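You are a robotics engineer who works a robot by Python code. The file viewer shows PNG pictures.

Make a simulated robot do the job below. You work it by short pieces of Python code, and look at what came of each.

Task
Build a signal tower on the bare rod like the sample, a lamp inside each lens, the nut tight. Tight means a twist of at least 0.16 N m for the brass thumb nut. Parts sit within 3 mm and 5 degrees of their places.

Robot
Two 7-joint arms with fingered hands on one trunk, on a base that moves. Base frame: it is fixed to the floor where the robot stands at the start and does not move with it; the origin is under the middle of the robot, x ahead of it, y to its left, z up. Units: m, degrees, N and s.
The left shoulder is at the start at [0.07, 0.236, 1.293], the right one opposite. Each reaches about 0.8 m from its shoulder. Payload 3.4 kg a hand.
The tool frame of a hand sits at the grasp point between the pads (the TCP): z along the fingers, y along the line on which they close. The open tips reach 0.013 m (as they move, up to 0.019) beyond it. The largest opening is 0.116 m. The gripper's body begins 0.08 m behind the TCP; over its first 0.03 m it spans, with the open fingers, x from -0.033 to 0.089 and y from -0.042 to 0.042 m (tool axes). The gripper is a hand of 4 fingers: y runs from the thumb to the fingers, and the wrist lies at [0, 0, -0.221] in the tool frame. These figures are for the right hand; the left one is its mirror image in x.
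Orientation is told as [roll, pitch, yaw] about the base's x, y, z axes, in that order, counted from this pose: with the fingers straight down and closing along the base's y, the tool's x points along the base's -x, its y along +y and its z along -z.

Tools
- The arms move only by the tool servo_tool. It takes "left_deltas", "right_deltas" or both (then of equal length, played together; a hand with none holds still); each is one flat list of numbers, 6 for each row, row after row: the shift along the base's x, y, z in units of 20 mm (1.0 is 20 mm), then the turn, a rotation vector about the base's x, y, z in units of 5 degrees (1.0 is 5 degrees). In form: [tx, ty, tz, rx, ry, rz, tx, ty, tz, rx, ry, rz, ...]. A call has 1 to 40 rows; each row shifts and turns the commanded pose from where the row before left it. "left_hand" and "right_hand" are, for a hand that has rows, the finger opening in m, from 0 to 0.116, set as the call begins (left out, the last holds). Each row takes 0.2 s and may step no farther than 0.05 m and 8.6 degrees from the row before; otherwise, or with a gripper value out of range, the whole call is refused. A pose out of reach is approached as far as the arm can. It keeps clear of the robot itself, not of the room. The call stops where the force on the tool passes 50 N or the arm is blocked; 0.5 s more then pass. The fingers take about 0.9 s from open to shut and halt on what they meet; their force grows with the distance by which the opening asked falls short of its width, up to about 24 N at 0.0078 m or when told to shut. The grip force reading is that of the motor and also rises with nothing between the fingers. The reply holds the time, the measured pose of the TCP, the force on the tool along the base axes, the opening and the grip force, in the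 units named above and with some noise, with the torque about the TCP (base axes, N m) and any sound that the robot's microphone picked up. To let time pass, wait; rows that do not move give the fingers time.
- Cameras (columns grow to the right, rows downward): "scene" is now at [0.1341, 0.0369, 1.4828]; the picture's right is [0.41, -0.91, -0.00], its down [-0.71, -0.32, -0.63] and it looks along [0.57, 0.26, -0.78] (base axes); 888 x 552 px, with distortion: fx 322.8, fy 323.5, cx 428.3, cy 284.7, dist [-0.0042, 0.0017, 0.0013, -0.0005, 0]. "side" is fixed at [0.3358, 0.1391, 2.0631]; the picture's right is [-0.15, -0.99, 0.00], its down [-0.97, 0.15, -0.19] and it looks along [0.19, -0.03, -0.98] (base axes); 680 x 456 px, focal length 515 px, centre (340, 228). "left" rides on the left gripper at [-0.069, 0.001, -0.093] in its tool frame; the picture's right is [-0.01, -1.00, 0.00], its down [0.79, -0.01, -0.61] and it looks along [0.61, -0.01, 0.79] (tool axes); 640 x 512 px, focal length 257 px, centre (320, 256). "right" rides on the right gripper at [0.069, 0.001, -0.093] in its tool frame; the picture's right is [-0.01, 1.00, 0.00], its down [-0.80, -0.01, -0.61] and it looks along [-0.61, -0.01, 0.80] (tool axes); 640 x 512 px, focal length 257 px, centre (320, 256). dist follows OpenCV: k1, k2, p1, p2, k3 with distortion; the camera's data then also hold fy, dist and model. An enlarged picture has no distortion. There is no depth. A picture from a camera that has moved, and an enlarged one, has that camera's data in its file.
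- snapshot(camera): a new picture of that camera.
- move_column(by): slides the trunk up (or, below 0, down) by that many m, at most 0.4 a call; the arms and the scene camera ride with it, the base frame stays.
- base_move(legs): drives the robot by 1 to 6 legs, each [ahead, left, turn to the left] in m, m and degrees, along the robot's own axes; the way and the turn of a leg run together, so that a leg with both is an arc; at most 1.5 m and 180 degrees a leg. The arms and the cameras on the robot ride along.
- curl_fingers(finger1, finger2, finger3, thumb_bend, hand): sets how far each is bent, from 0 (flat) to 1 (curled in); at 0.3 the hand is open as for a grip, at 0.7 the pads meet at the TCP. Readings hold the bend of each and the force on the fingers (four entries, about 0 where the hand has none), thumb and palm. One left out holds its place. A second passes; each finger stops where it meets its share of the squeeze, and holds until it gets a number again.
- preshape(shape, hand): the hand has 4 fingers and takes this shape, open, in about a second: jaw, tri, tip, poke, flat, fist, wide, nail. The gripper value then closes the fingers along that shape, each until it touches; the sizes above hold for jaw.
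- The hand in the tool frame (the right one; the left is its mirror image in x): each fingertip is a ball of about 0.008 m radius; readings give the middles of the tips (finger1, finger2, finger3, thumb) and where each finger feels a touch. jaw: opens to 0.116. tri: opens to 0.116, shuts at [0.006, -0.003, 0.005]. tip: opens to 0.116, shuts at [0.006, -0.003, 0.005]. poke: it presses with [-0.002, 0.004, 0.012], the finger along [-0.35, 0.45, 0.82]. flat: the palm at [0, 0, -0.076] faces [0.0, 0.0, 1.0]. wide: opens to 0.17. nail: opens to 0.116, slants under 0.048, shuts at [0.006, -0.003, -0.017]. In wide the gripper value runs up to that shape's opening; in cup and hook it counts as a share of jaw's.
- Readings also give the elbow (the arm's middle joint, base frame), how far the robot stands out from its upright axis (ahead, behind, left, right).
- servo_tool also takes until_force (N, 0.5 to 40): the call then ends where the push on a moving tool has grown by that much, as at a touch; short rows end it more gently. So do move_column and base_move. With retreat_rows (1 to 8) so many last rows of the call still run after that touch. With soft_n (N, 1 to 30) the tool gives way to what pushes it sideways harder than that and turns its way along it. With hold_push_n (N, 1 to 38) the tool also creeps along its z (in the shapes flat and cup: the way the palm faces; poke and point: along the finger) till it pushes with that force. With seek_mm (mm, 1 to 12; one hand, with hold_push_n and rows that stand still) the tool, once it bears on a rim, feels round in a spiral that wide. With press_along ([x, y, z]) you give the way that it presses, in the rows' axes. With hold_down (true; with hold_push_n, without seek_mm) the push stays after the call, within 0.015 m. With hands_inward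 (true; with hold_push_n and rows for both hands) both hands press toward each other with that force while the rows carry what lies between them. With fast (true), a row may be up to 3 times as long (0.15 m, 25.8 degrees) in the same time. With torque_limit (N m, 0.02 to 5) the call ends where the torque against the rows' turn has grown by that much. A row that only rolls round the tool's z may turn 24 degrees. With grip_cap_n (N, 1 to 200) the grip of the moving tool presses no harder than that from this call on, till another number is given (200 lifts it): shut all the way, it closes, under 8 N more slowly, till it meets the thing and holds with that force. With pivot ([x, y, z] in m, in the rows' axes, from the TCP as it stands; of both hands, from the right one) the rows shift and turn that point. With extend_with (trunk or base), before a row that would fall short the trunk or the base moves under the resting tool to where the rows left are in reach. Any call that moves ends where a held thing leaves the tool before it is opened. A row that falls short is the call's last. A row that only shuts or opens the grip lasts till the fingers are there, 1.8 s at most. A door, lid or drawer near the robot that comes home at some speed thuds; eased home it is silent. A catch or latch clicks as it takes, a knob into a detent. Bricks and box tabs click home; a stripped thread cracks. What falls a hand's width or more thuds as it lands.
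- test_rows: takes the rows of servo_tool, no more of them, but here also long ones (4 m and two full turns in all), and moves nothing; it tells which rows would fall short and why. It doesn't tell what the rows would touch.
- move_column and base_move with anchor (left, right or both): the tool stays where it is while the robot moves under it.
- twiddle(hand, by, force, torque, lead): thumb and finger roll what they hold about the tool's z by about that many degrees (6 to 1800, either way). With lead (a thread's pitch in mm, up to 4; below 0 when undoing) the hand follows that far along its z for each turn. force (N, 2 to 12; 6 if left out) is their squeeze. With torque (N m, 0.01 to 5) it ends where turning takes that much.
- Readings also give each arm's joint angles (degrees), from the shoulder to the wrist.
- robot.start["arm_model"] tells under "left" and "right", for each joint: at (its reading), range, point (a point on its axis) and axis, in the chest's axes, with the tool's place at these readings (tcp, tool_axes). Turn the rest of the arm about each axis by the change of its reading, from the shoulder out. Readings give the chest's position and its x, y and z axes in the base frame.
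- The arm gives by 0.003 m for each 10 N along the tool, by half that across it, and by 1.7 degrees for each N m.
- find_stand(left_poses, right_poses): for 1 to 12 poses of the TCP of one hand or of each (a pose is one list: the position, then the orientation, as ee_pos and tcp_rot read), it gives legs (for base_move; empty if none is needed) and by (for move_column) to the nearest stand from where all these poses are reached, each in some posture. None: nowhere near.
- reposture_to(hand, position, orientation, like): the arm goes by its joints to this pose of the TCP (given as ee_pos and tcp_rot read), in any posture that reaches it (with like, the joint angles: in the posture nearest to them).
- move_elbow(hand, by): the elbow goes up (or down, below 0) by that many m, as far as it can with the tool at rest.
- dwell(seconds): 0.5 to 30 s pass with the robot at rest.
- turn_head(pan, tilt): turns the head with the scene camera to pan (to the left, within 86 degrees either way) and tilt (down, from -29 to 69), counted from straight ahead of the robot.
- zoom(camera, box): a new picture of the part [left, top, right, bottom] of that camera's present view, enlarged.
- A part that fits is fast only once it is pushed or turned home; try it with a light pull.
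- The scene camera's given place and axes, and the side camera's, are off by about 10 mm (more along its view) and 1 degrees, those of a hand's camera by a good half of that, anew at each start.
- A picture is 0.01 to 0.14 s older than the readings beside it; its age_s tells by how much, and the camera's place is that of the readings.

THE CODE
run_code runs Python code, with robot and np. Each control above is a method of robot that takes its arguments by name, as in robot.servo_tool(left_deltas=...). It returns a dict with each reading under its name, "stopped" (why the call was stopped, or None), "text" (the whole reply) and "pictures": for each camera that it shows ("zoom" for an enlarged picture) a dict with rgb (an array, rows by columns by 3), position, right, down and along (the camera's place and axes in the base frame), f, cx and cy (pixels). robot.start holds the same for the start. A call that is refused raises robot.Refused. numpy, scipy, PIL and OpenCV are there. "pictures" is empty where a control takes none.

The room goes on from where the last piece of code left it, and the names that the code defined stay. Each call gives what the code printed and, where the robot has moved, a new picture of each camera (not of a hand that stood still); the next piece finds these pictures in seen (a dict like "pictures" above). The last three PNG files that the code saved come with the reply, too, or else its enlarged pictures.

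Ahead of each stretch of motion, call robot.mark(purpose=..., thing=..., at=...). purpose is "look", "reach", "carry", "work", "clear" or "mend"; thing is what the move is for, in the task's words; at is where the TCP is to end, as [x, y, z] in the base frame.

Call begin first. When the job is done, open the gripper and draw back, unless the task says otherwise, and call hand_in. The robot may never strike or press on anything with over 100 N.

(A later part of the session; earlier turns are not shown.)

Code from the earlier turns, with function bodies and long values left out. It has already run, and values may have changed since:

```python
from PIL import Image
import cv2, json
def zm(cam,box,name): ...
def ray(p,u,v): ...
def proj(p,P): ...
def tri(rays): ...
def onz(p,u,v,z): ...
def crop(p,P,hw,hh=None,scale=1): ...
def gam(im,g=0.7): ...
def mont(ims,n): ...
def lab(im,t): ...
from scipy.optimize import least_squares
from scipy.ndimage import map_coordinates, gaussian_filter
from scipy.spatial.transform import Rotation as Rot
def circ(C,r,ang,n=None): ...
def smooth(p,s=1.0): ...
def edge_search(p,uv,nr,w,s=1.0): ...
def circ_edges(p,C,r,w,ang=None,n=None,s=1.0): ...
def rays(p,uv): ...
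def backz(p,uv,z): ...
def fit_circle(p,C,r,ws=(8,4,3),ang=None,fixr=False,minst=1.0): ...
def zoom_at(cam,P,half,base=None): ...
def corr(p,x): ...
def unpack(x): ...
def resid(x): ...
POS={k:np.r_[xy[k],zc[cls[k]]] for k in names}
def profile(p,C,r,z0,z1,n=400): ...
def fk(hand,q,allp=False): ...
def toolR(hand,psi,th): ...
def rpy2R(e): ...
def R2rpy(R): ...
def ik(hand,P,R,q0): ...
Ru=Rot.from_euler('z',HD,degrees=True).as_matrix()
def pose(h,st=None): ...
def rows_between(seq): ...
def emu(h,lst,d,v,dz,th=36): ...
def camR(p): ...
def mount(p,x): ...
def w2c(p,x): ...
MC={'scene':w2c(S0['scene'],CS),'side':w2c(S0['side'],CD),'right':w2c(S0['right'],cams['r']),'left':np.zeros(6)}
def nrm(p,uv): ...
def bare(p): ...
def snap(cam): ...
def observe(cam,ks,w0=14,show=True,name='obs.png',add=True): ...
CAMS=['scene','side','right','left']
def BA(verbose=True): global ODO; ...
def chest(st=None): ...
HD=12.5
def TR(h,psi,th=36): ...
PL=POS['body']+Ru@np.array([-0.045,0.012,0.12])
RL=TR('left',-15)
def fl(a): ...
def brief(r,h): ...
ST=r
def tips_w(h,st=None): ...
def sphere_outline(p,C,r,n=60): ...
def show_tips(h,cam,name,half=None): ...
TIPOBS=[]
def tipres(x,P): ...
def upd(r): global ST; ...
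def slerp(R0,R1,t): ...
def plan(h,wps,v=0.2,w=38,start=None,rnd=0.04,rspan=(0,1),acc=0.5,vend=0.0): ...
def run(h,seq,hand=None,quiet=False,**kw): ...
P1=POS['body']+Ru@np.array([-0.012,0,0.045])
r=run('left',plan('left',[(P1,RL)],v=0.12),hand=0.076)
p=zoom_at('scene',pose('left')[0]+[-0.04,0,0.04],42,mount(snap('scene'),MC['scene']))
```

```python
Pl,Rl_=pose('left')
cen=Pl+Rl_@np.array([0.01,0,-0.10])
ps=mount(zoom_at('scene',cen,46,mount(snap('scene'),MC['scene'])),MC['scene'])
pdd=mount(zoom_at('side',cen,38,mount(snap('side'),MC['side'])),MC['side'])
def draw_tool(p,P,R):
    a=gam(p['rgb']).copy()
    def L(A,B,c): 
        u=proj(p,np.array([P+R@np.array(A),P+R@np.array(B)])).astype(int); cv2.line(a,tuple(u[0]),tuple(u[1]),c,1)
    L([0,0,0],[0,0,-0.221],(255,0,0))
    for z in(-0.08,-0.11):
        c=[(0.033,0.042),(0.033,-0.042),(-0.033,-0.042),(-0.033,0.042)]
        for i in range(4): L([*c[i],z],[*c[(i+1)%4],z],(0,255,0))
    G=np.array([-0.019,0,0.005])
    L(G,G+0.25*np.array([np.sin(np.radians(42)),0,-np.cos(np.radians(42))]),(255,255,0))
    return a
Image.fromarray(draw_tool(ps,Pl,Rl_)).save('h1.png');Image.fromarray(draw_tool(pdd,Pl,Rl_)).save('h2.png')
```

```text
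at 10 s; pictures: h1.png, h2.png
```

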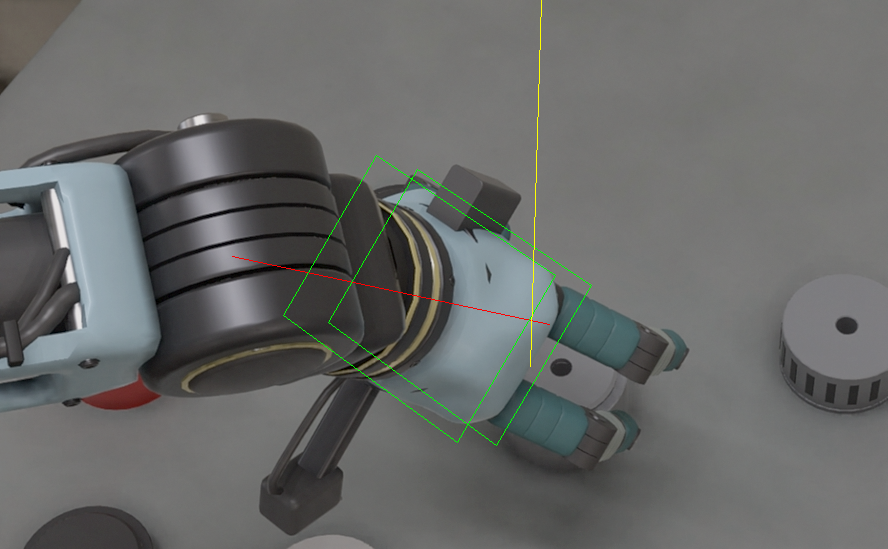

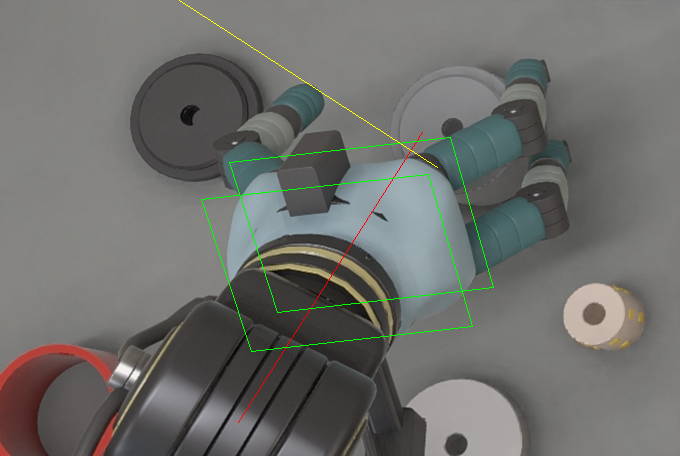

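```python
for n,a,b in(('front outer R',(521,197),(343,131)),('back outer R',(483,178),(314,166)),('back outer L',(455,165),(277,170)),('back inner R',(463,228),(328,212))):
    P,res=tri([ray(ps,*a),ray(pdd,*b)]); t=Rl_.T@(P-Pl); print(n,t.round(4),np.round(res,4))
    print('   clearance to rod surface',[(th,round(1000*((0.005-t[2])*np.sin(np.radians(th))-(t[0]+0.019)*np.cos(np.radians(th)))-4,1)) for th in(40,42,45,48,50,55)])
camc=Pl+Rl_@np.array([-0.075,0,-0.10])
p1=mount(zoom_at('scene',camc,25,mount(snap('scene'),MC['scene'])),MC['scene'])
p2=mount(zoom_at('side',camc,22,mount(snap('side'),MC['side'])),MC['side'])
bm=mount(snap('left'),MC['left']); print('cam in tool',Rl_.T@(bm['position']-Pl))
def drawcam(p):
    a=gam(p['rgb']).copy(); Rc=camR(bm)
    b=snap('left'); o=np.array(b['position']); Rc=camR(b)
    cs=[o+Rc@np.array([sx*0.012,sy*0.012,sz]) for sz in(0,-0.024) for sx,sy in((1,1),(1,-1),(-1,-1),(-1,1))]
    u=proj(p,np.array(cs)).astype(int)
    for i in range(4):
        for A,B in((i,(i+1)%4),(4+i,4+(i+1)%4),(i,i+4)): cv2.line(a,tuple(u[A]),tuple(u[B]),(0,255,0),1)
    return a
Image.fromarray(drawcam(p1)).save('h1.png');Image.fromarray(drawcam(p2)).save('h2.png')
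```

```text
front outer R [ 0.0474  0.009  -0.0952] [0.0007 0.0007]
   clearance to rod surface [(40, np.float64(9.6)), (42, np.float64(13.7)), (45, np.float64(19.9)), (48, np.float64(26.1)), (50, np.float64(30.1)), (55, np.float64(40.0))]
back outer R [ 0.0493  0.009  -0.127 ] [0.0005 0.0005]
   clearance to rod surface [(40, np.float64(28.6)), (42, np.float64(33.6)), (45, np.float64(41.1)), (48, np.float64(48.5)), (50, np.float64(53.3)), (55, np.float64(65.0))]
back outer L [ 0.0469 -0.0065 -0.1214] [0.0001 0.0001]
   clearance to rod surface [(40, np.float64(26.7)), (42, np.float64(31.6)), (45, np.float64(38.7)), (48, np.float64(45.8)), (50, np.float64(50.4)), (55, np.float64(61.7))]
back inner R [ 0.0312  0.0109 -0.128 ] [0.001 0.001]
   clearance to rod surface [(40, np.float64(43.0)), (42, np.float64(47.7)), (45, np.float64(54.5)), (48, np.float64(61.2)), (50, np.float64(65.6)), (55, np.float64(76.1))]
cam in tool [-0.07132942  0.00235509 -0.09862868]
at 10 s; pictures: h1.png, h2.png
```

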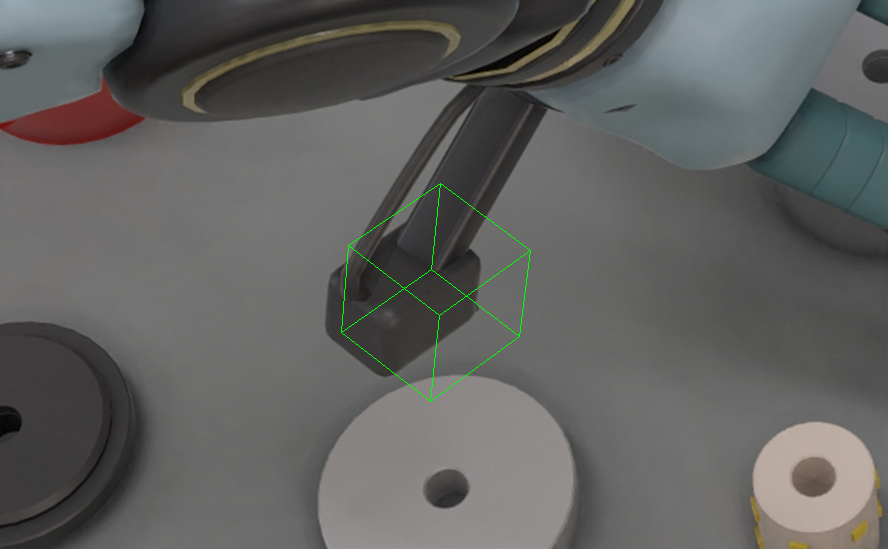

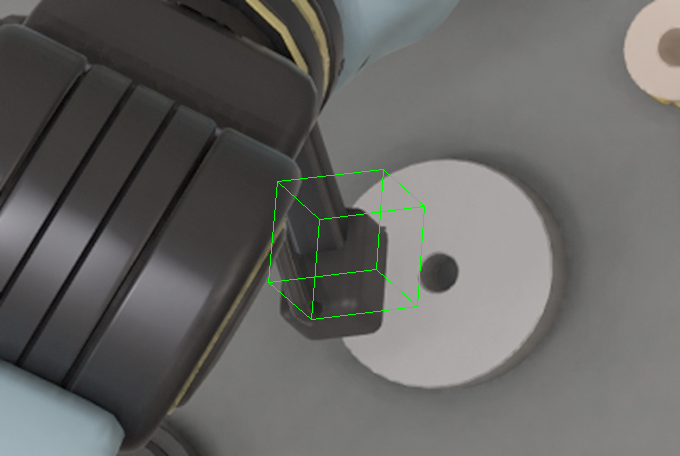

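```python
TH=42
def TR(h,psi,th=TH): return toolR(h,psi+HD,th)
GP={'left':np.array([-0.019,0,0.0048]),'right':np.array([0.019,0,0.005])}
HT={'body':0.0366,'buzz':0.0276,'cap':0.012,'disc':0.012,'lamp':0.0283,'lens':0.036,'nut':0.014}
ZT=POS['discA'][2]-0.012; print(ZT)
def grasp_pose(h,k,psi,gz,th=TH):
    R=TR(h,psi,th); return np.r_[POS[k][:2],ZT+gz]-R@GP[h],R
Pg,Rg=grasp_pose('left','body',-15,0.023)
robot.mark(purpose='reach',thing='grey body of the signal tower',at=fl(Pg))
r=run('left',plan('left',[(Pg+[0,0,0.015],None),(Pg,Rg)],v=0.08,rspan=(0,0.7)))
print(r['left_fingertips'])
V=observe('left',['body'],w0=4,name='o1.png',add=False)
T=tips_w('left'); print((T[0]+T[3])/2-POS['body'])
```

```text
0.7399054752232819
t 11.1 stop: None | P [0.625, 0.5996, 0.7784] rpy [0.2, 41.8, 177.6] F [0.6, -0.4, -0.1] T [0.01, -0.01, 0.02] w 0.0759 gf 0.1 q [20.4, 50.5, -55.7, 94.3, 19.2, -33.2, -47.2]
   err mm [-2.3  0.6 -0.8] deg [-0.14  0.21 -0.03]
[[-0.019, 0.0462, 0.0042], [0.0188, 0.0467, 0.0033], [0.0187, -0.0461, 0.0052], [-0.019, -0.0463, 0.0051]]
body [-4.4 -0.4] d 8.8 n 120 e 0.07 
[-0.00246718  0.0006134  -0.01428577]
at 11 s; pictures: scene, left, side, o1.png
```

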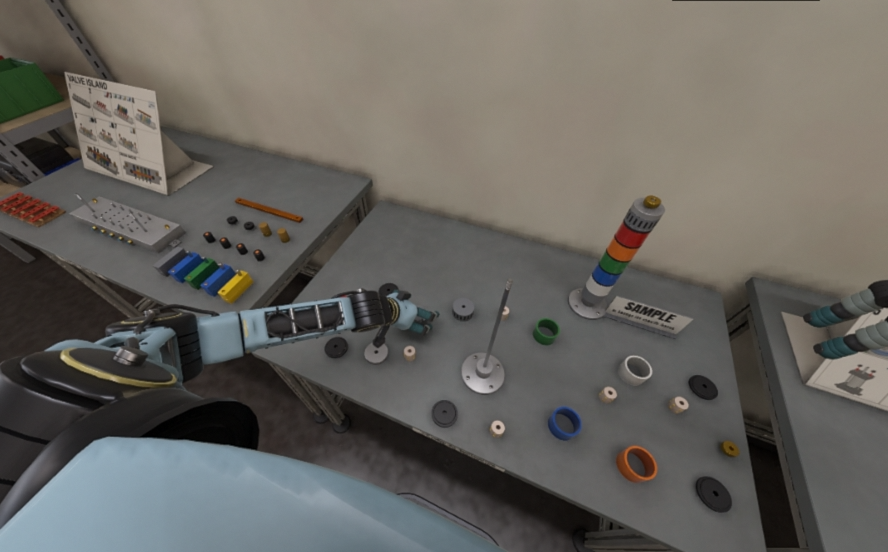

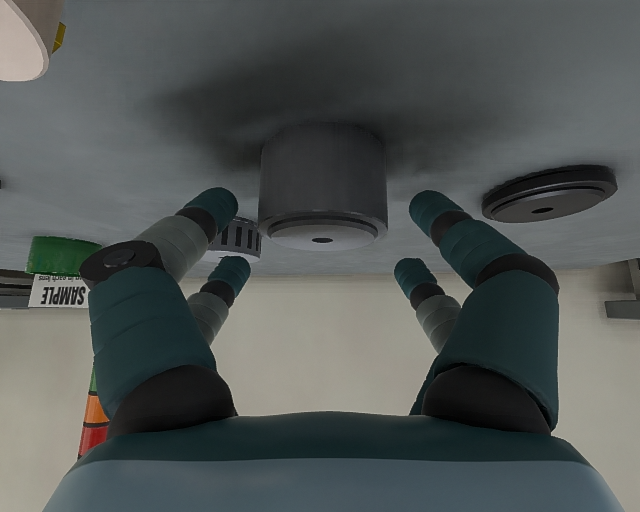

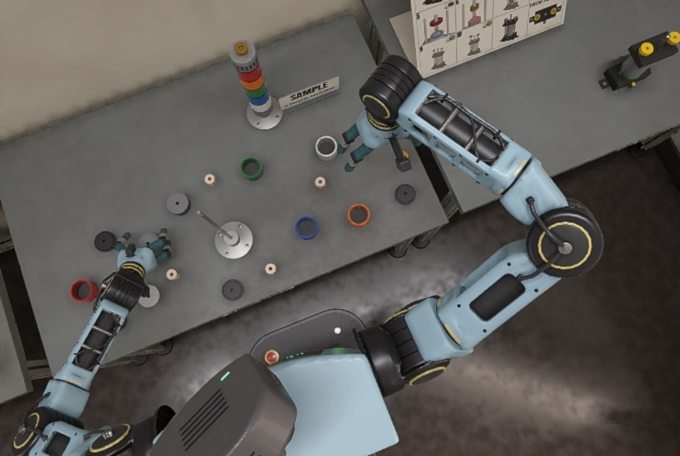

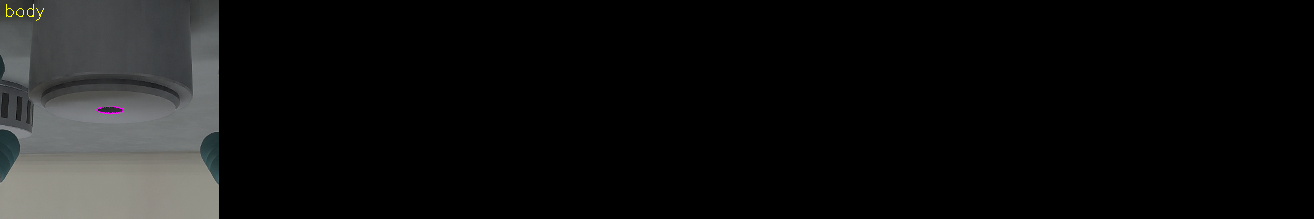

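```python
CMD={'left':(PL+(P1-np.array([0.5717,0.5994,0.8977]))+(Pg-np.array([0.6067,0.5955,0.8219])),None)}
Ra=rpy2R([0.0,35.9,177.3]);Rb=rpy2R([0.0,36.2,177.4])
CMD['left']=(CMD['left'][0],Rg@Rb.T@RL@Ra.T@RL)
print(CMD['left'][0]-pose('left')[0],R2rpy(CMD['left'][1]))
MODEL={'body':dict(r=.0278,z=(0,.0333),top=[(.0046,.0366)]),
'lens':dict(r=.0278,z=(0,.036),top=[(.02435,.036)]),
'disc':dict(r=.0278,z=(.0025,.008),top=[(.0046,.012)]),
'lamp':dict(r=.01285,z=(0,.0283),top=[(.00465,.0283)]),
'buzz':dict(r=.0278,z=(0,.0276),top=[(.0046,.0276)]),
'cap':dict(r=.0278,z=(0,.012),top=[(.0047,.012)]),
'nut':dict(r=.0133,z=(.005,.014),top=[(.0045,.014)]),
'rod':dict(r=.004,z=(-0.06,-0.018),top=[],nocirc=True)}
def model_pts(p,m,X):
    """points and tangents on visible edges; X=[x,y,z,tilt_x,tilt_y]"""
    Rp=Rot.from_rotvec([X[3],X[4],0]).as_matrix(); o=Rp.T@(np.array(p['position'])-X[:3])
    a0=np.arctan2(o[1],o[0]); D=np.hypot(o[0],o[1]); r=m['r']; z0,z1=m['z']; Pn=[];Tn=[]
    def arc(r,z,ang):
        Pn.append(np.c_[r*np.cos(ang),r*np.sin(ang),np.full(len(ang),z)]); Tn.append(np.c_[-np.sin(ang),np.cos(ang),0*ang])
    full=a0+np.linspace(0,2*np.pi,60,endpoint=False); b=np.arccos(min(1,r/D)); near=a0+np.linspace(-b,b,40)*0.95
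    if not m.get('nocirc'):
        if o[2]>z1: arc(r,z1,full if m['top'][0][1]-z1<0.001 else a0+np.linspace(-b,b,44)*1.15)
        else: arc(r,z1,near)
        arc(r,z0,near if o[2]>z0 else full)
        for rr,zz in m['top']:
            if o[2]>zz: arc(rr,zz,full)
    if D>r:
        zs=np.linspace(z0+0.001,z1-0.001,20 if z1-z0>0.008 else 10)
        for sg in(-1,1):
            a=a0+sg*b; Pn.append(np.c_[np.full(len(zs),r*np.cos(a)),np.full(len(zs),r*np.sin(a)),zs]); Tn.append(np.tile([0,0,1.],(len(zs),1)))
    return np.concatenate(Pn)@Rp.T+X[:3],np.concatenate(Tn)@Rp.T
def fit_part(ps_,kind,X0,sig=(0.005,0.005,0.003,0.03,0.03),wmm=(2.5,1.5,0.8,0.5,0.4),name=None,m=None,coarse=0):
    m=m or MODEL[kind]; X0=np.r_[X0,np.zeros(5-len(X0))]; X=X0.copy()
    for w in wmm:
        data=[]
        for p in ps_:
            sc=p['f']/((X[:3]-p['position'])@p['along'])/1000
            Pn,Tn=model_pts(p,m,X); uv=proj(p,Pn); tg=proj(p,Pn+1e-4*Tn)-uv; tg/=np.linalg.norm(tg,axis=1)[:,None]; nr=np.c_[tg[:,1],-tg[:,0]]
            e,st,ok=edge_search(p,uv,nr,max(2.5,w*sc),1.0); ok&=st>0.8
            im=smooth(p,1.0)
            for sgn in(-1,1):
                q=e+sgn*nr*3; col=np.stack([map_coordinates(im[...,c],[q[:,1]-.5,q[:,0]-.5],order=1,mode='nearest') for c in range(3)],-1)
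                ok&=~((col[:,1]>1.3*col[:,0]+3)&(col[:,2]>1.3*col[:,0]+3)&(np.abs(col[:,1]-col[:,2])<0.2*col[:,1]))
            data.append((p,e,nr,ok,max(sc*0.1,0.5),len(Pn)))
        def f(x):
            r=[]
            for p,e,nr,ok,sg,n in data:
                Pn,_=model_pts(p,m,x)
                if len(Pn)!=n: r.append(np.zeros(ok.sum())); continue
                r.append((((proj(p,Pn)-e)*nr).sum(1)/sg)[ok])
            return np.concatenate(r)
        g=lambda x:np.r_[f(x),3*(x-X0)/np.array(sig)]
        def loss(z):
            c=(max(1.5,w*2.5))**2; rho=np.empty((3,len(z))); t=1+z/c
            rho[0]=c*np.log(t);rho[1]=1/t;rho[2]=-1/(c*t*t); rho[0,-5:]=z[-5:];rho[1,-5:]=1;rho[2,-5:]=0; return rho
        s=least_squares(g,X,loss=loss,x_scale=[1e-3]*3+[0.02]*2,diff_step=None); X=s.x
    e=np.abs(f(X)); inl=(e<2).sum()
    ims=[]
    if name:
        for p,ee,nr,ok,sg,n in data:
            a=gam(p['rgb']).copy()
            for q,o_ in zip(proj(p,model_pts(p,m,X)[0]),ok): cv2.circle(a,(int(q[0]),int(q[1])),1,(255,0,255) if o_ else (0,255,255),-1)
            ims.append(cv2.resize(a,(int(a.shape[1]*456/a.shape[0]),456),interpolation=cv2.INTER_AREA))
        Image.fromarray(np.hstack(ims)).save(name)
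    return X,inl,len(e)
def view(cam,P,rad=0.04):
    b=mount(snap(cam),MC[cam]); dist=(P-b['position'])@b['along']; H=b['rgb'].shape[0]
    return mount(zoom_at(cam,P,min(H/2,max(H/12,b['f']*rad/dist)),b),MC[cam])
B0=np.r_[POS['body'][:2],ZT]
X,inl,n=fit_part([view('left',B0+[0,0,.018])],'body',B0,name='f.png'); print(((X[:3]-B0)*1000).round(2),np.degrees(X[3:]).round(2),inl,n)
T=tips_w('left'); print('pinch-part',((T[0]+T[3])/2-X[:3]).round(4))
```

```text
[-6.21647898e-05 -1.53186794e-04  1.74753135e-04] [4.11977470e-02 4.18999131e+01 1.77825942e+02]
[-0.25 -0.55 -1.15] [-0.08  1.03] 154 168
pinch-part [-0.0022  0.0012  0.0235]
at 11 s; pictures: f.png
```

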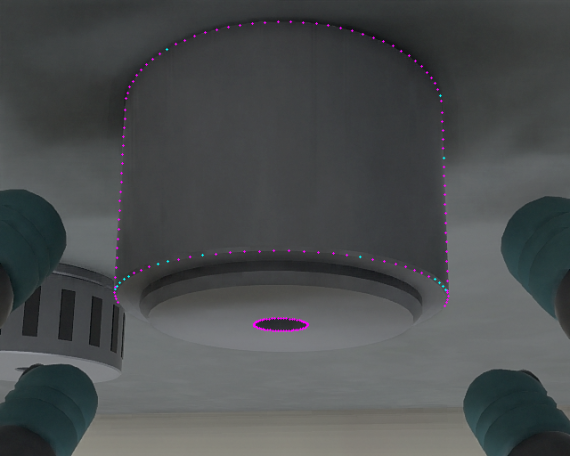

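```python
def run(h,seq,hand=None,quiet=False,**kw):
    rows=rows_between(seq); r=None
    for i in range(0,len(rows),240):
        a={h+'_deltas':rows[i:i+240]}
        if hand is not None and i==0: a[h+'_hand']=hand
        r=upd(robot.servo_tool(**a,**kw))
        if r['stopped']: break
    P,R=pose(h)
    if not quiet:
        brief(r,h); print('   err mm',((P-seq[-1][0])*1000).round(1),'deg',np.degrees(Rot.from_matrix(R@seq[-1][1].T).as_rotvec()).round(2))
    CMD[h]=(P,R) if r['stopped'] else seq[-1]
    return r
def go(h,wps,hand=None,quiet=False,pk={},**kw): return run(h,plan(h,wps,start=CMD[h],**pk),hand,quiet,**kw)
def grip(h,w,n=3,**kw):
    r=run(h,[CMD[h]]*(n+1),hand=w,**kw); print('   tips',r[h+'_fingertips'],r[h+'_finger forces']); return r
Pc=CMD['left'][0]+[0.0022,-0.001,0]
robot.mark(purpose='reach',thing='grey body of the signal tower',at=fl(Pc))
go('left',[(Pc,None)])
r=grip('left',0.050,n=3)
X1,inl,n=fit_part([view('left',B0+[0,0,.018])],'body',X[:3],name='f.png'); print(((X1[:3]-X[:3])*1000).round(2),np.degrees(X1[3:]).round(2),inl,n)
```

```text
t 11.6 stop: None | P [0.6267, 0.598, 0.778] rpy [0.2, 41.8, 177.6] F [-0.2, 0.2, -0.3] T [-0.02, 0.0, -0.01] w 0.0759 gf 0.1 q [20.7, 50.1, -55.7, 94.1, 19.2, -33.5, -47.4]
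   err mm [-0.4 -0.4 -0.6] deg [-0.11  0.1  -0.33]
t 13.2 stop: None | P [0.6267, 0.598, 0.7782] rpy [0.2, 41.8, 177.6] F [-0.2, -0.2, -0.2] T [0.01, -0.02, 0.03] w 0.0502 gf 1.0 q [20.7, 50.1, -55.7, 94.1, 19.2, -33.5, -47.4]
   err mm [-0.4 -0.4 -0.4] deg [-0.11  0.1  -0.33]
   tips [[-0.0183, 0.0336, 0.0053], [0.0185, 0.0309, 0.0038], [0.02, -0.0304, 0.0033], [-0.0194, -0.0348, 0.0039]] [1.2, 0.0, 0.0, 0.0, 1.1, 0.1]
[ 0.45  0.55 -0.05] [0.76 0.34] 65 87
at 13 s; pictures: scene, left, side, f.png
```

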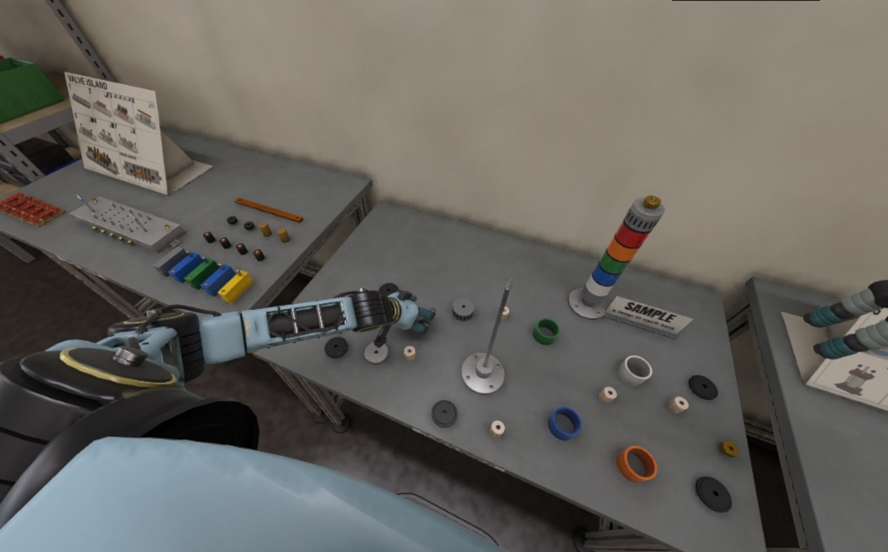

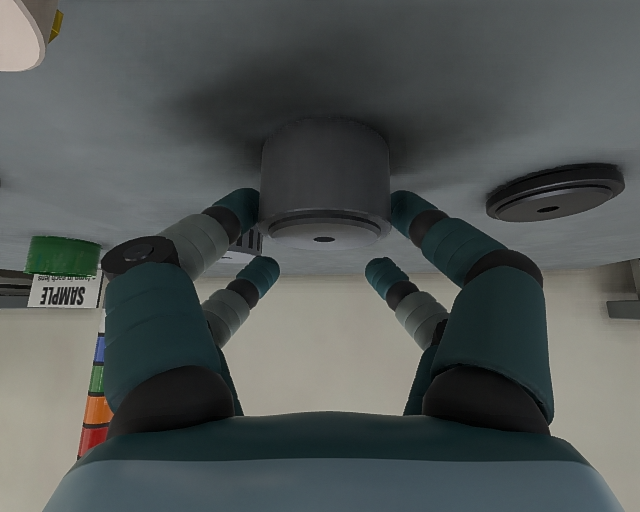

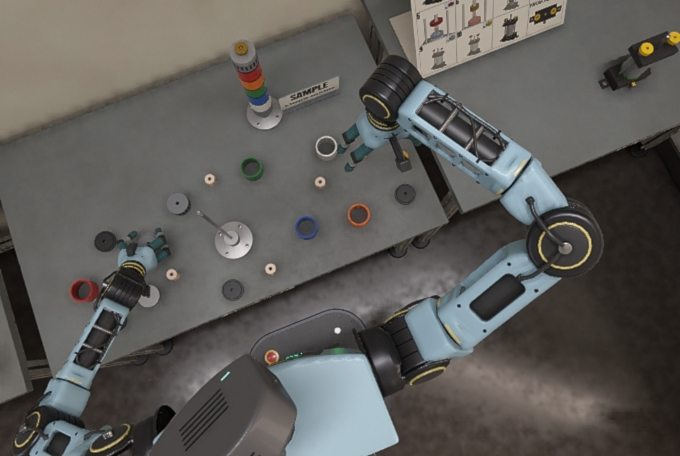

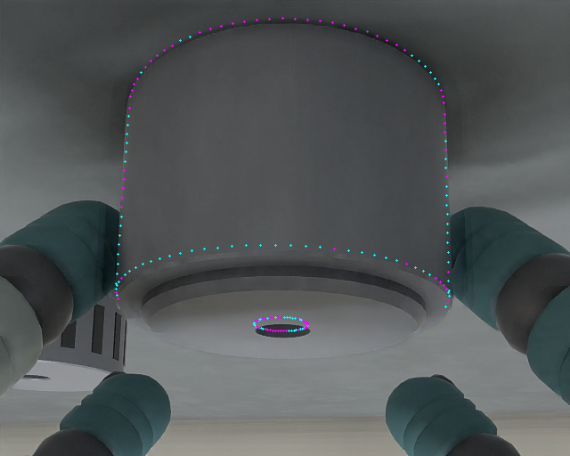

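```python
r=upd(robot.curl_fingers(finger1=0.7,thumb_bend=0.7,hand='left')); brief(r,'left'); print(r['left_fingertips'],r['left_finger forces'],r['left_bend'])
for i in range(2):
    p=view('left',B0+[0,0,.018]); P,R=pose('left'); print('cam in tool',(R.T@(p['position']-P)).round(4),p['age_s'])
    X1,inl,n=fit_part([p],'body',B0,name='f.png'); print(((X1[:3]-B0)*1000).round(2),np.degrees(X1[3:]).round(2),inl,n)
```

```text
t 14.2 stop: None | P [0.6254, 0.5984, 0.779] rpy [-0.1, 41.8, 177.5] F [-0.9, 1.1, 4.5] T [0.07, 0.07, 0.01] w 0.0492 gf 8.4 q [20.8, 50.3, -55.7, 94.3, 19.3, -33.8, -47.4]
[[-0.0189, 0.0385, 0.0059], [0.0191, 0.0328, 0.0034], [0.0192, -0.0327, 0.004], [-0.0176, -0.0261, 0.009]] [7.6, 0.1, 0.0, 0.0, 8.7, 0.0] [0.49, 0.53, 0.53, 0.65]
cam in tool [-0.0693  0.0007 -0.0983] 0.113
[-0.11 -2.24  0.35] [-3.29  1.6 ] 69 92
cam in tool [-0.0693  0.0007 -0.0983] 0.113
[-1.46 -2.63  0.25] [-1.61  2.94] 63 89
at 14 s; pictures: scene, side, f.png
```

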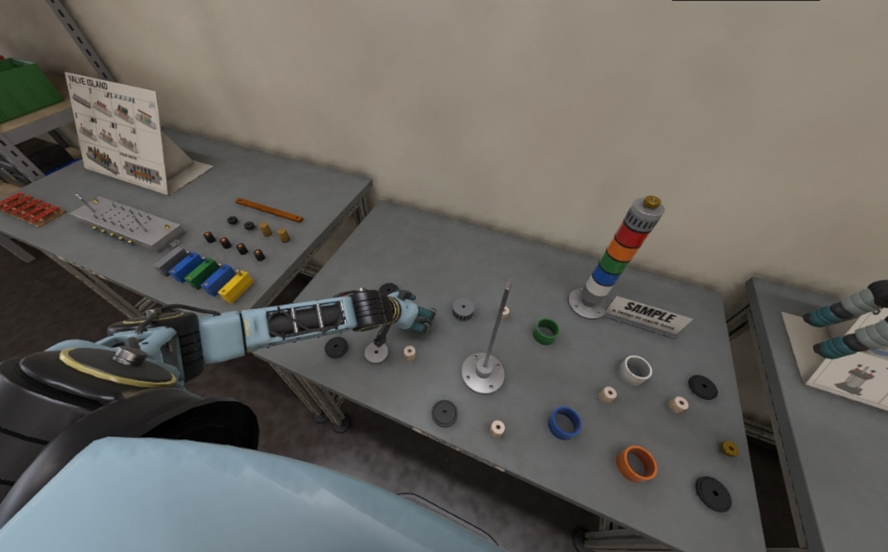

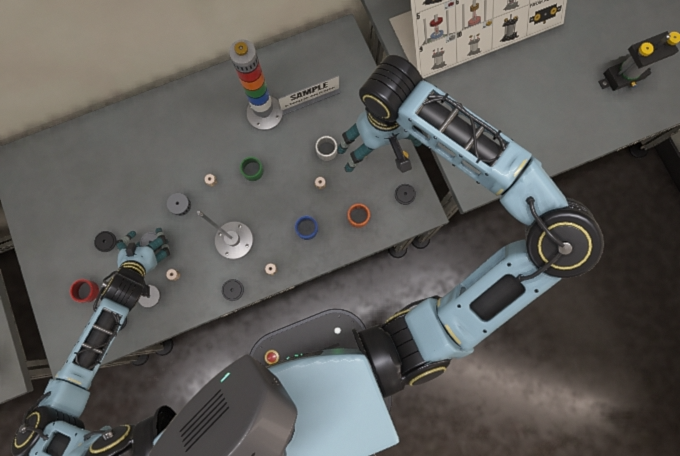

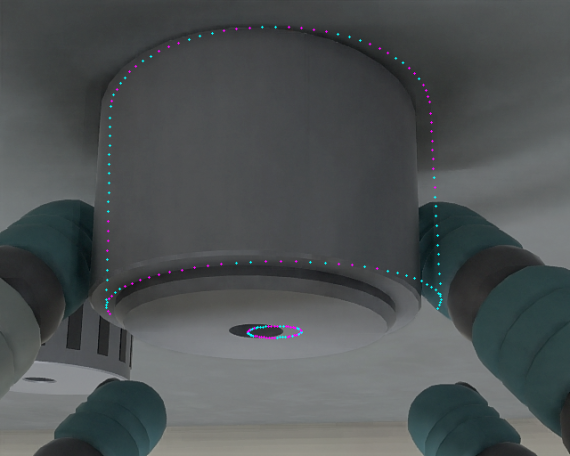

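```python
def pinch(h):
    T=tips_w(h); return (T[0]+T[3])/2
def coarse(ps_,m,X,rng=(4,4,2.5),step=0.5):
    X=np.r_[X,np.zeros(5-len(X))]
    g=[np.arange(-a,a+.01,step*(1.6 if i<2 else 1))/1000 for i,a in enumerate(rng)]; DX=np.stack(np.meshgrid(*g),-1).reshape(-1,3); tot=0
    for p in ps_:
        sc=p['f']/((X[:3]-p['position'])@p['along'])/1000
        im=np.log(smooth(p,max(1.0,round(0.3*sc,1)))+15); gy,gx=np.gradient(im,axis=(0,1))
        Pn,Tn=model_pts(p,m,X); uv0=proj(p,Pn); tg=proj(p,Pn+1e-4*Tn)-uv0; tg/=np.linalg.norm(tg,axis=1)[:,None]; nr=np.c_[tg[:,1],-tg[:,0]]
        uv=proj(p,(Pn[None]+DX[:,None]).reshape(-1,3)); H,W=im.shape[:2]
        iu=np.clip(uv[:,0].astype(int),0,W-1); iv=np.clip(uv[:,1].astype(int),0,H-1); N=np.tile(nr,(len(DX),1))
        gg=np.linalg.norm(gx[iv,iu]*N[:,:1]+gy[iv,iu]*N[:,1:],axis=1)*sc
        tot=tot+np.minimum(gg,0.25).reshape(len(DX),-1).__pow__(0.7).mean(1)
    X[:3]+=DX[tot.argmax()]; return X
def locate(ps_,kind,X0,name='f.png',rng=(4,4,2.5),sig=(0.005,0.005,0.003,0.05,0.05),m=None):
    m=m or MODEL[kind]; Xc=coarse(ps_,m,np.array(X0,float),rng)
    X,inl,n=fit_part(ps_,kind,Xc,sig=sig,wmm=(1.0,0.8,0.6,0.5,0.4),name=name,m=m)
    print('  fit',kind,X[:3].round(4),'from guess mm',((X[:3]-X0[:3])*1000).round(1),'tilt',np.degrees(X[3:]).round(2),'inl',inl,n)
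    return X
X0=pinch('left')-[0,0,0.0225]
X1=locate([view('left',X0+[0,0,.018])],'body',X0,name='f0.png')
Pu=CMD['left'][0]+[0,0,0.03]
robot.mark(purpose='carry',thing='grey body of the signal tower',at=fl(Pu))
r=go('left',[(Pu,None)],pk=dict(v=0.06)); print(r['left_fingertips'],r['left_finger forces'],r['left_bend'])
X0=pinch('left')-[0,0,0.0225]
X2=locate([view('left',X0+[0,0,.018])],'body',X0)
```

```text
fit body [0.6168 0.5946 0.7398] from guess mm [0.3 2.  1. ] tilt [-0.08  1.18] inl 148 157
t 15.5 stop: None | P [0.6265, 0.597, 0.8087] rpy [0.1, 41.8, 177.6] F [0.1, 0.3, -1.0] T [-0.05, -0.03, 0.0] w 0.0492 gf 8.2 q [22.0, 53.4, -55.0, 99.8, 22.1, -37.3, -47.5]
   err mm [-0.6 -1.4  0.1] deg [-0.04  0.1  -0.27]
[[-0.0194, 0.0386, 0.0055], [0.0191, 0.0328, 0.0034], [0.0192, -0.0327, 0.004], [-0.0176, -0.0261, 0.009]] [8.0, 0.0, 0.0, 0.1, 8.0, 0.0] [0.49, 0.53, 0.53, 0.65]
  fit body [0.6185 0.5906 0.7684] from guess mm [ 1.2 -0.5 -0.1] tilt [-1.17  1.06] inl 144 152
at 16 s; pictures: scene, left, side, f0.png, f.png
```

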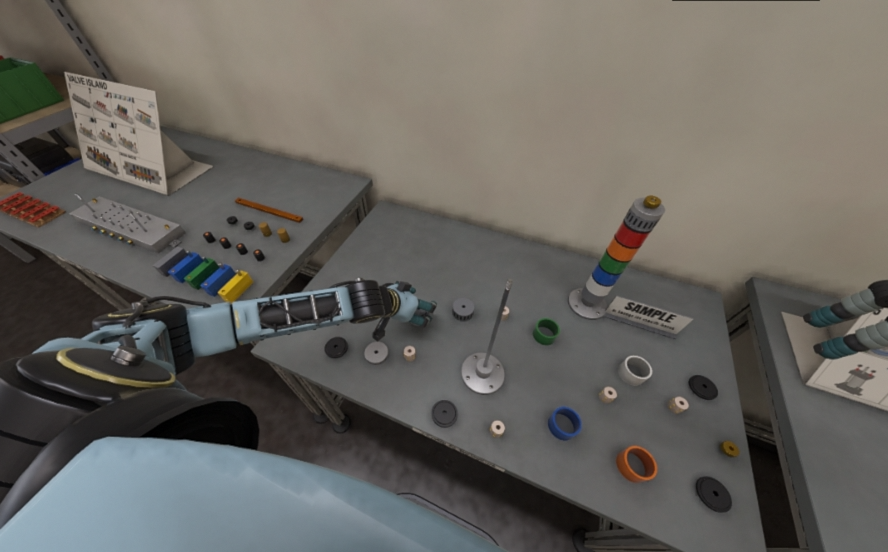

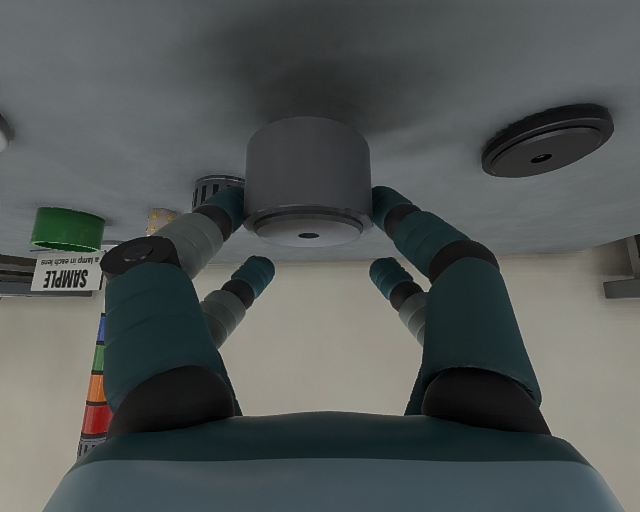

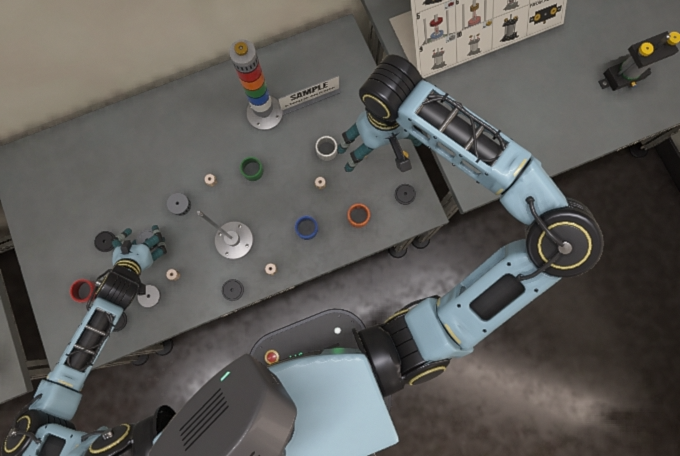

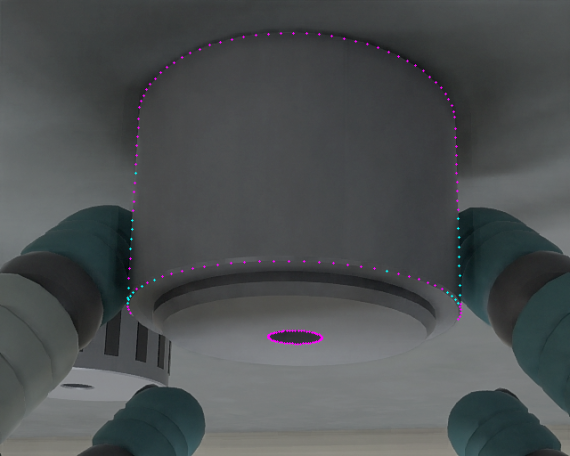

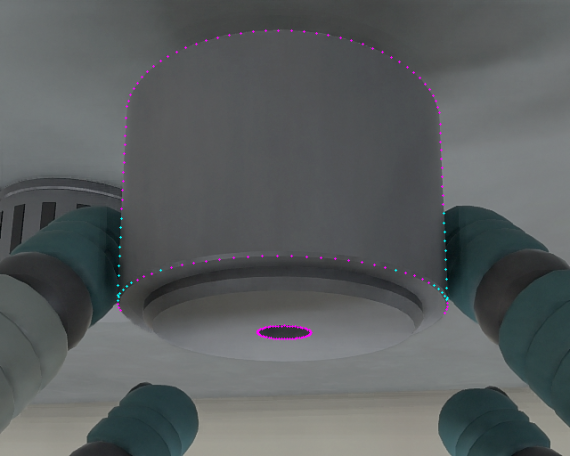

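```python
HOLD={}
def set_hold(h,X,bias=(0,0)):
    P,R=pose(h); Rp=Rot.from_rotvec([X[3]-bias[0],X[4]-bias[1],0]).as_matrix()
    HOLD[h]=(R.T@(X[:3]-P),R.T@Rp[:,2])
def level(h,R):
    a=R@HOLD[h][1]; v=np.cross(a,[0,0,1]); return Rot.from_rotvec(v).as_matrix()@R
def held(h):
    P,R=pose(h); a=R@HOLD[h][1]; return np.r_[P+R@HOLD[h][0],-a[1],a[0]]
set_hold('left',X2,X1[3:])
ROD=POS['rodtop'].copy(); ROD[:2]=(POS['rodtop'][:2]+POS['rodbase'][:2])/2
PSI={'left':-42,'right':42}
def carry_plan(h,gap=0.008,R=None):
    R=level(h,TR(h,PSI[h])) if R is None else R
    Pt=ROD+[0,0,gap]-R@HOLD[h][0]; P=CMD[h][0]
    d=P[:2]-Pt[:2]; L=np.linalg.norm(d); d/=L
    w1=P+[0,0,0.06]; w2=np.r_[Pt[:2]+d*min(0.095,L),Pt[2]+0.012]; w3=Pt+[0,0,0.012]
    return plan(h,[(w1,None),(w2,None),(w3,None),(Pt,R)],start=CMD[h],v=0.18,rspan=(0.1,0.85),rnd=0.04)
seq=carry_plan('left'); print(len(seq))
down=[(seq[-1][0]-[0,0,0.3],seq[-1][1])]
print(robot.test_rows(left_deltas=rows_between(seq+down))['text'])
robot.mark(purpose='carry',thing='grey body of the signal tower',at=fl(seq[-1][0]))
r=run('left',seq); print(r['left_fingertips'],r['left_finger forces'],r['left_elbow'])
```

```text
16
every row is in reach
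left fingertips at the last pose, as now bent (base frame): [[0.578, 0.362, 0.804], [0.605, 0.353, 0.831], [0.637, 0.411, 0.832], [0.613, 0.417, 0.804]]
t 19.0 stop: None | P [0.6061, 0.3907, 1.1224] rpy [-1.0, 41.5, 149.8] F [0.2, -0.6, -0.9] T [0.03, -0.03, 0.0] w 0.0496 gf 7.8 q [61.6, 40.9, -52.3, 129.2, 59.2, -82.7, -57.1]
   err mm [-0.2  0.5 -0.1] deg [-0.16  0.25 -0.03]
[[-0.0194, 0.0386, 0.0055], [0.0191, 0.0328, 0.0034], [0.0192, -0.0327, 0.004], [-0.0179, -0.0252, 0.0082]] [7.9, 0.0, 0.1, 0.0, 7.9, 0.1] [0.3419, 0.7014, 1.1545]
at 19 s; pictures: scene, left, side
```

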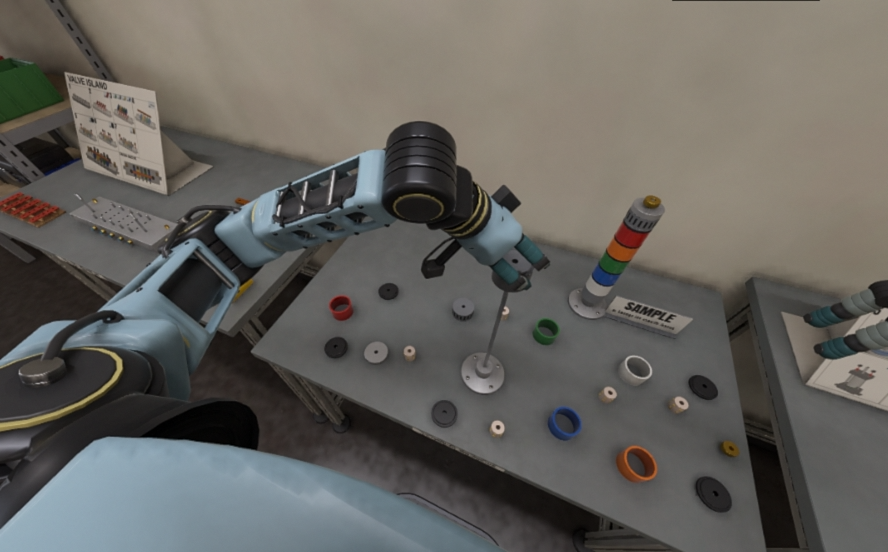

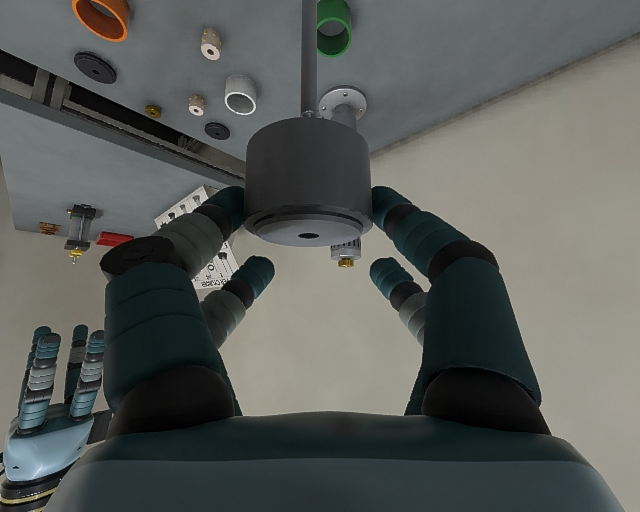

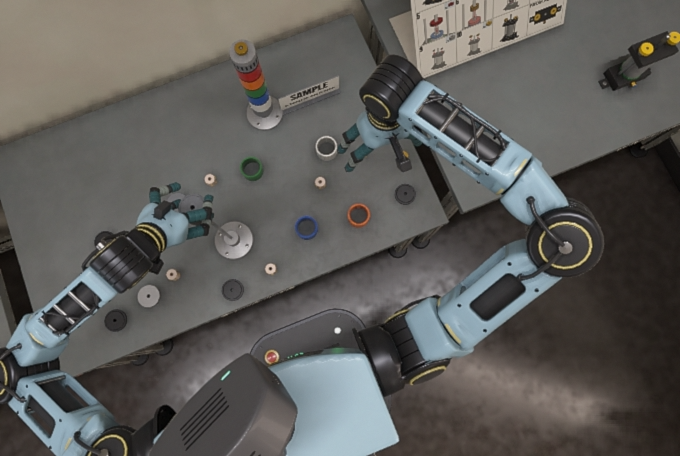

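```python
def rod_fit(p,z0,z1,C=None,n=60):
    """edges of the shaft; gives lateral offset (m) along nl, apparent radius at the assumed range, slope"""
    C=ROD[:2] if C is None else C
    o=np.array(p['position']); d=C-o[:2]; D=np.linalg.norm(d); d/=D; nl=np.array([-d[1],d[0]])
    zs=np.linspace(z0,z1,n); lat=np.arange(-0.009,0.009,0.00005); im=smooth(p,0.8); H,W=im.shape[:2]
    Pn=np.concatenate([np.broadcast_to(C+np.outer(lat,nl),(n,len(lat),2)),np.broadcast_to(zs[:,None,None],(n,len(lat),1))],-1)
    uv=proj(p,Pn.reshape(-1,3)).reshape(n,len(lat),2); ok=((uv>2)&(uv<[W-2,H-2])).all((1,2))
    pr=np.stack([map_coordinates(im[...,c],[uv[...,1]-.5,uv[...,0]-.5],order=1,mode='nearest') for c in range(3)],-1)[ok]
    g=np.linalg.norm(np.gradient(pr,axis=1),axis=-1); g=g/(g.max(1,keepdims=True)+1e-6); G=g.mean(0)
    best=max(((min(G[i],G[i+w])+0.3*(G[i]+G[i+w]),i,w) for w in range(148,172) for i in range(len(lat)-w)))
    _,i,w=best; E=[]
    for j in(i,i+w):
        a=max(0,j-8); seg=g[:,a:j+9]; E.append(lat[a+seg.argmax(1)])
    mid=(E[0]+E[1])/2; rad=(E[1]-E[0])/2
    return np.median(mid),np.median(rad),nl,np.std(mid),ok.sum()
Xh=held('left')
ph=view('left',Xh[:3]+[0,0,.018]); Xa=locate([ph],'body',Xh,name='f0.png')
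pr=view('left',ROD-[0,0,0.045],0.025); print(rod_fit(pr,ROD[2]-0.075,ROD[2]-0.02))
psn=view('scene',ROD+[0,0,-0.0],0.07); print(rod_fit(psn,ROD[2]-0.12,ROD[2]-0.04))
Xs=locate([psn],'body',np.r_[Xa[:3],0,0],name='f1.png',sig=(0.003,0.003,0.001,0.02,0.02),rng=(2.5,2.5,0.6))
psd=view('side',ROD+[0,0,0.0],0.07); print(rod_fit(psd,ROD[2]-0.25,ROD[2]-0.15))
Xd=locate([psd],'body',np.r_[Xa[:3],0,0],name='f2.png',sig=(0.003,0.003,0.001,0.02,0.02),rng=(2.5,2.5,0.6))
print(ROD,Xa[:3]-ROD,Xs[:3]-ROD,Xd[:3]-ROD)
```

```text
fit body [0.5961 0.389  1.0817] from guess mm [-0.1 -0.2 -0.3] tilt [0.2  1.23] inl 149 158
(np.float64(-0.00035000000000005166), np.float64(0.003974999999999976), array([0.52416647, 0.85161583]), np.float64(3.939428540057813e-05), np.int64(60))
(np.float64(-5.377642775528102e-17), np.float64(0.0038999999999999764), array([-0.26952365,  0.96299377]), np.float64(6.309577156108673e-05), np.int64(60))
  fit body [0.5966 0.3893 1.0812] from guess mm [ 0.6  0.3 -0.5] tilt [0.03 0.05] inl 127 129
(np.float64(-5.377642775528102e-17), np.float64(0.003949999999999976), array([-0.67936656,  0.73379907]), np.float64(0.00011633509430376761), np.int64(60))
  fit body [0.5957 0.3885 1.0812] from guess mm [-0.4 -0.5 -0.5] tilt [-0.75  0.65] inl 95 107
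[0.59648605 0.38884073 1.07404238] [-0.00043148  0.00015933  0.00767746] [0.00012395 0.00046992 0.00715189] [-0.00081764 -0.00035924  0.0071286 ]
at 19 s; pictures: f0.png, f1.png, f2.png
```

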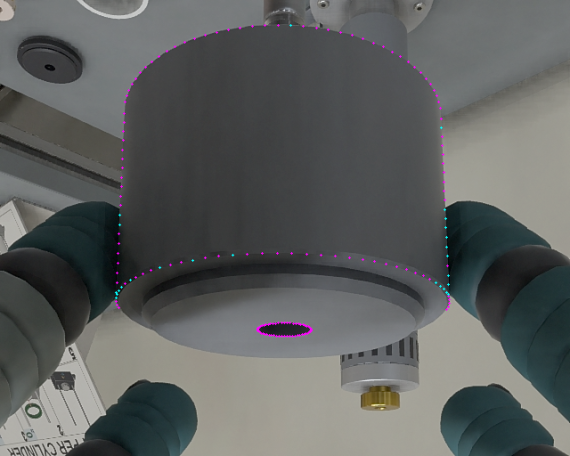

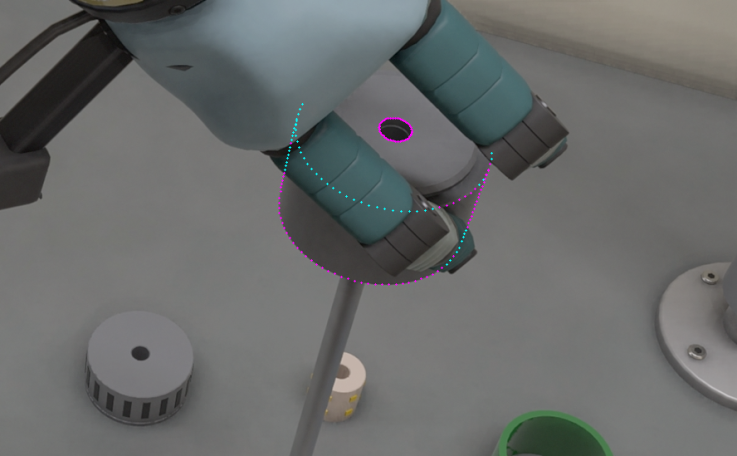

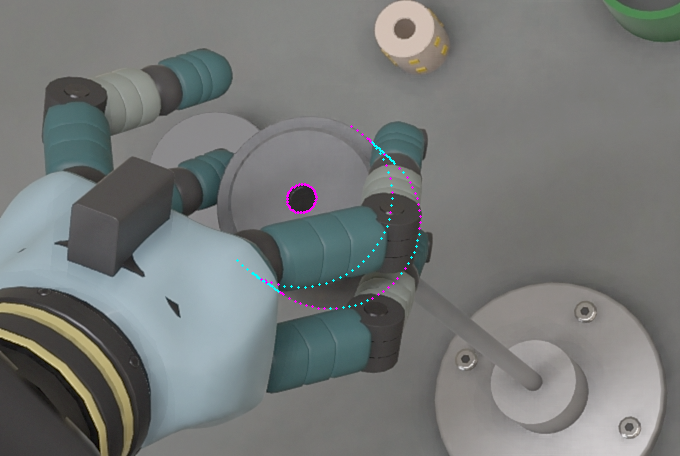

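```python
def line(h,d,step,start=None):
    P,R=start or CMD[h]; n=max(1,int(np.ceil(np.linalg.norm(d)/step))); return [(P+np.array(d)*i/n,R) for i in range(n+1)]
seq=line('left',[0.00015,-0.0004,-0.004],0.004); seq+=line('left',[0,0,-0.125],0.005,seq[-1])[1:]
robot.mark(purpose='carry',thing='grey body of the signal tower',at=fl(seq[-1][0]))
r=run('left',seq,until_force=4); print(r['left_fingertips'],r['left_finger forces'])
Xh=held('left'); print(Xh)
Xa=locate([view('left',Xh[:3]+[0,0,.018])],'body',Xh,name='f0.png')
Image.fromarray(gam(view('scene',Xh[:3]+[0,0,.06],0.09)['rgb'])).save('f1.png')
```

```text
t 25.0 stop: None | P [0.6047, 0.3889, 0.9924] rpy [-1.0, 41.5, 149.8] F [0.8, 0.6, -0.3] T [-0.01, -0.01, -0.03] w 0.0496 gf 8.0 q [46.1, 45.0, -62.5, 127.2, 40.8, -66.4, -58.5]
   err mm [-1.7 -0.9 -1.1] deg [-0.16  0.25 -0.03]
[[-0.0194, 0.0386, 0.0055], [0.0191, 0.0328, 0.0034], [0.0192, -0.0327, 0.004], [-0.0179, -0.0252, 0.0082]] [7.9, 0.0, 0.0, 0.0, 8.0, 0.0]
[ 0.59473885  0.3874326   0.95203697 -0.00280792  0.00427795]
  fit body [0.5952 0.3876 0.9526] from guess mm [0.5 0.1 0.5] tilt [-0.75  0.06] inl 152 159
at 25 s; pictures: scene, left, side, f0.png, f1.png
```

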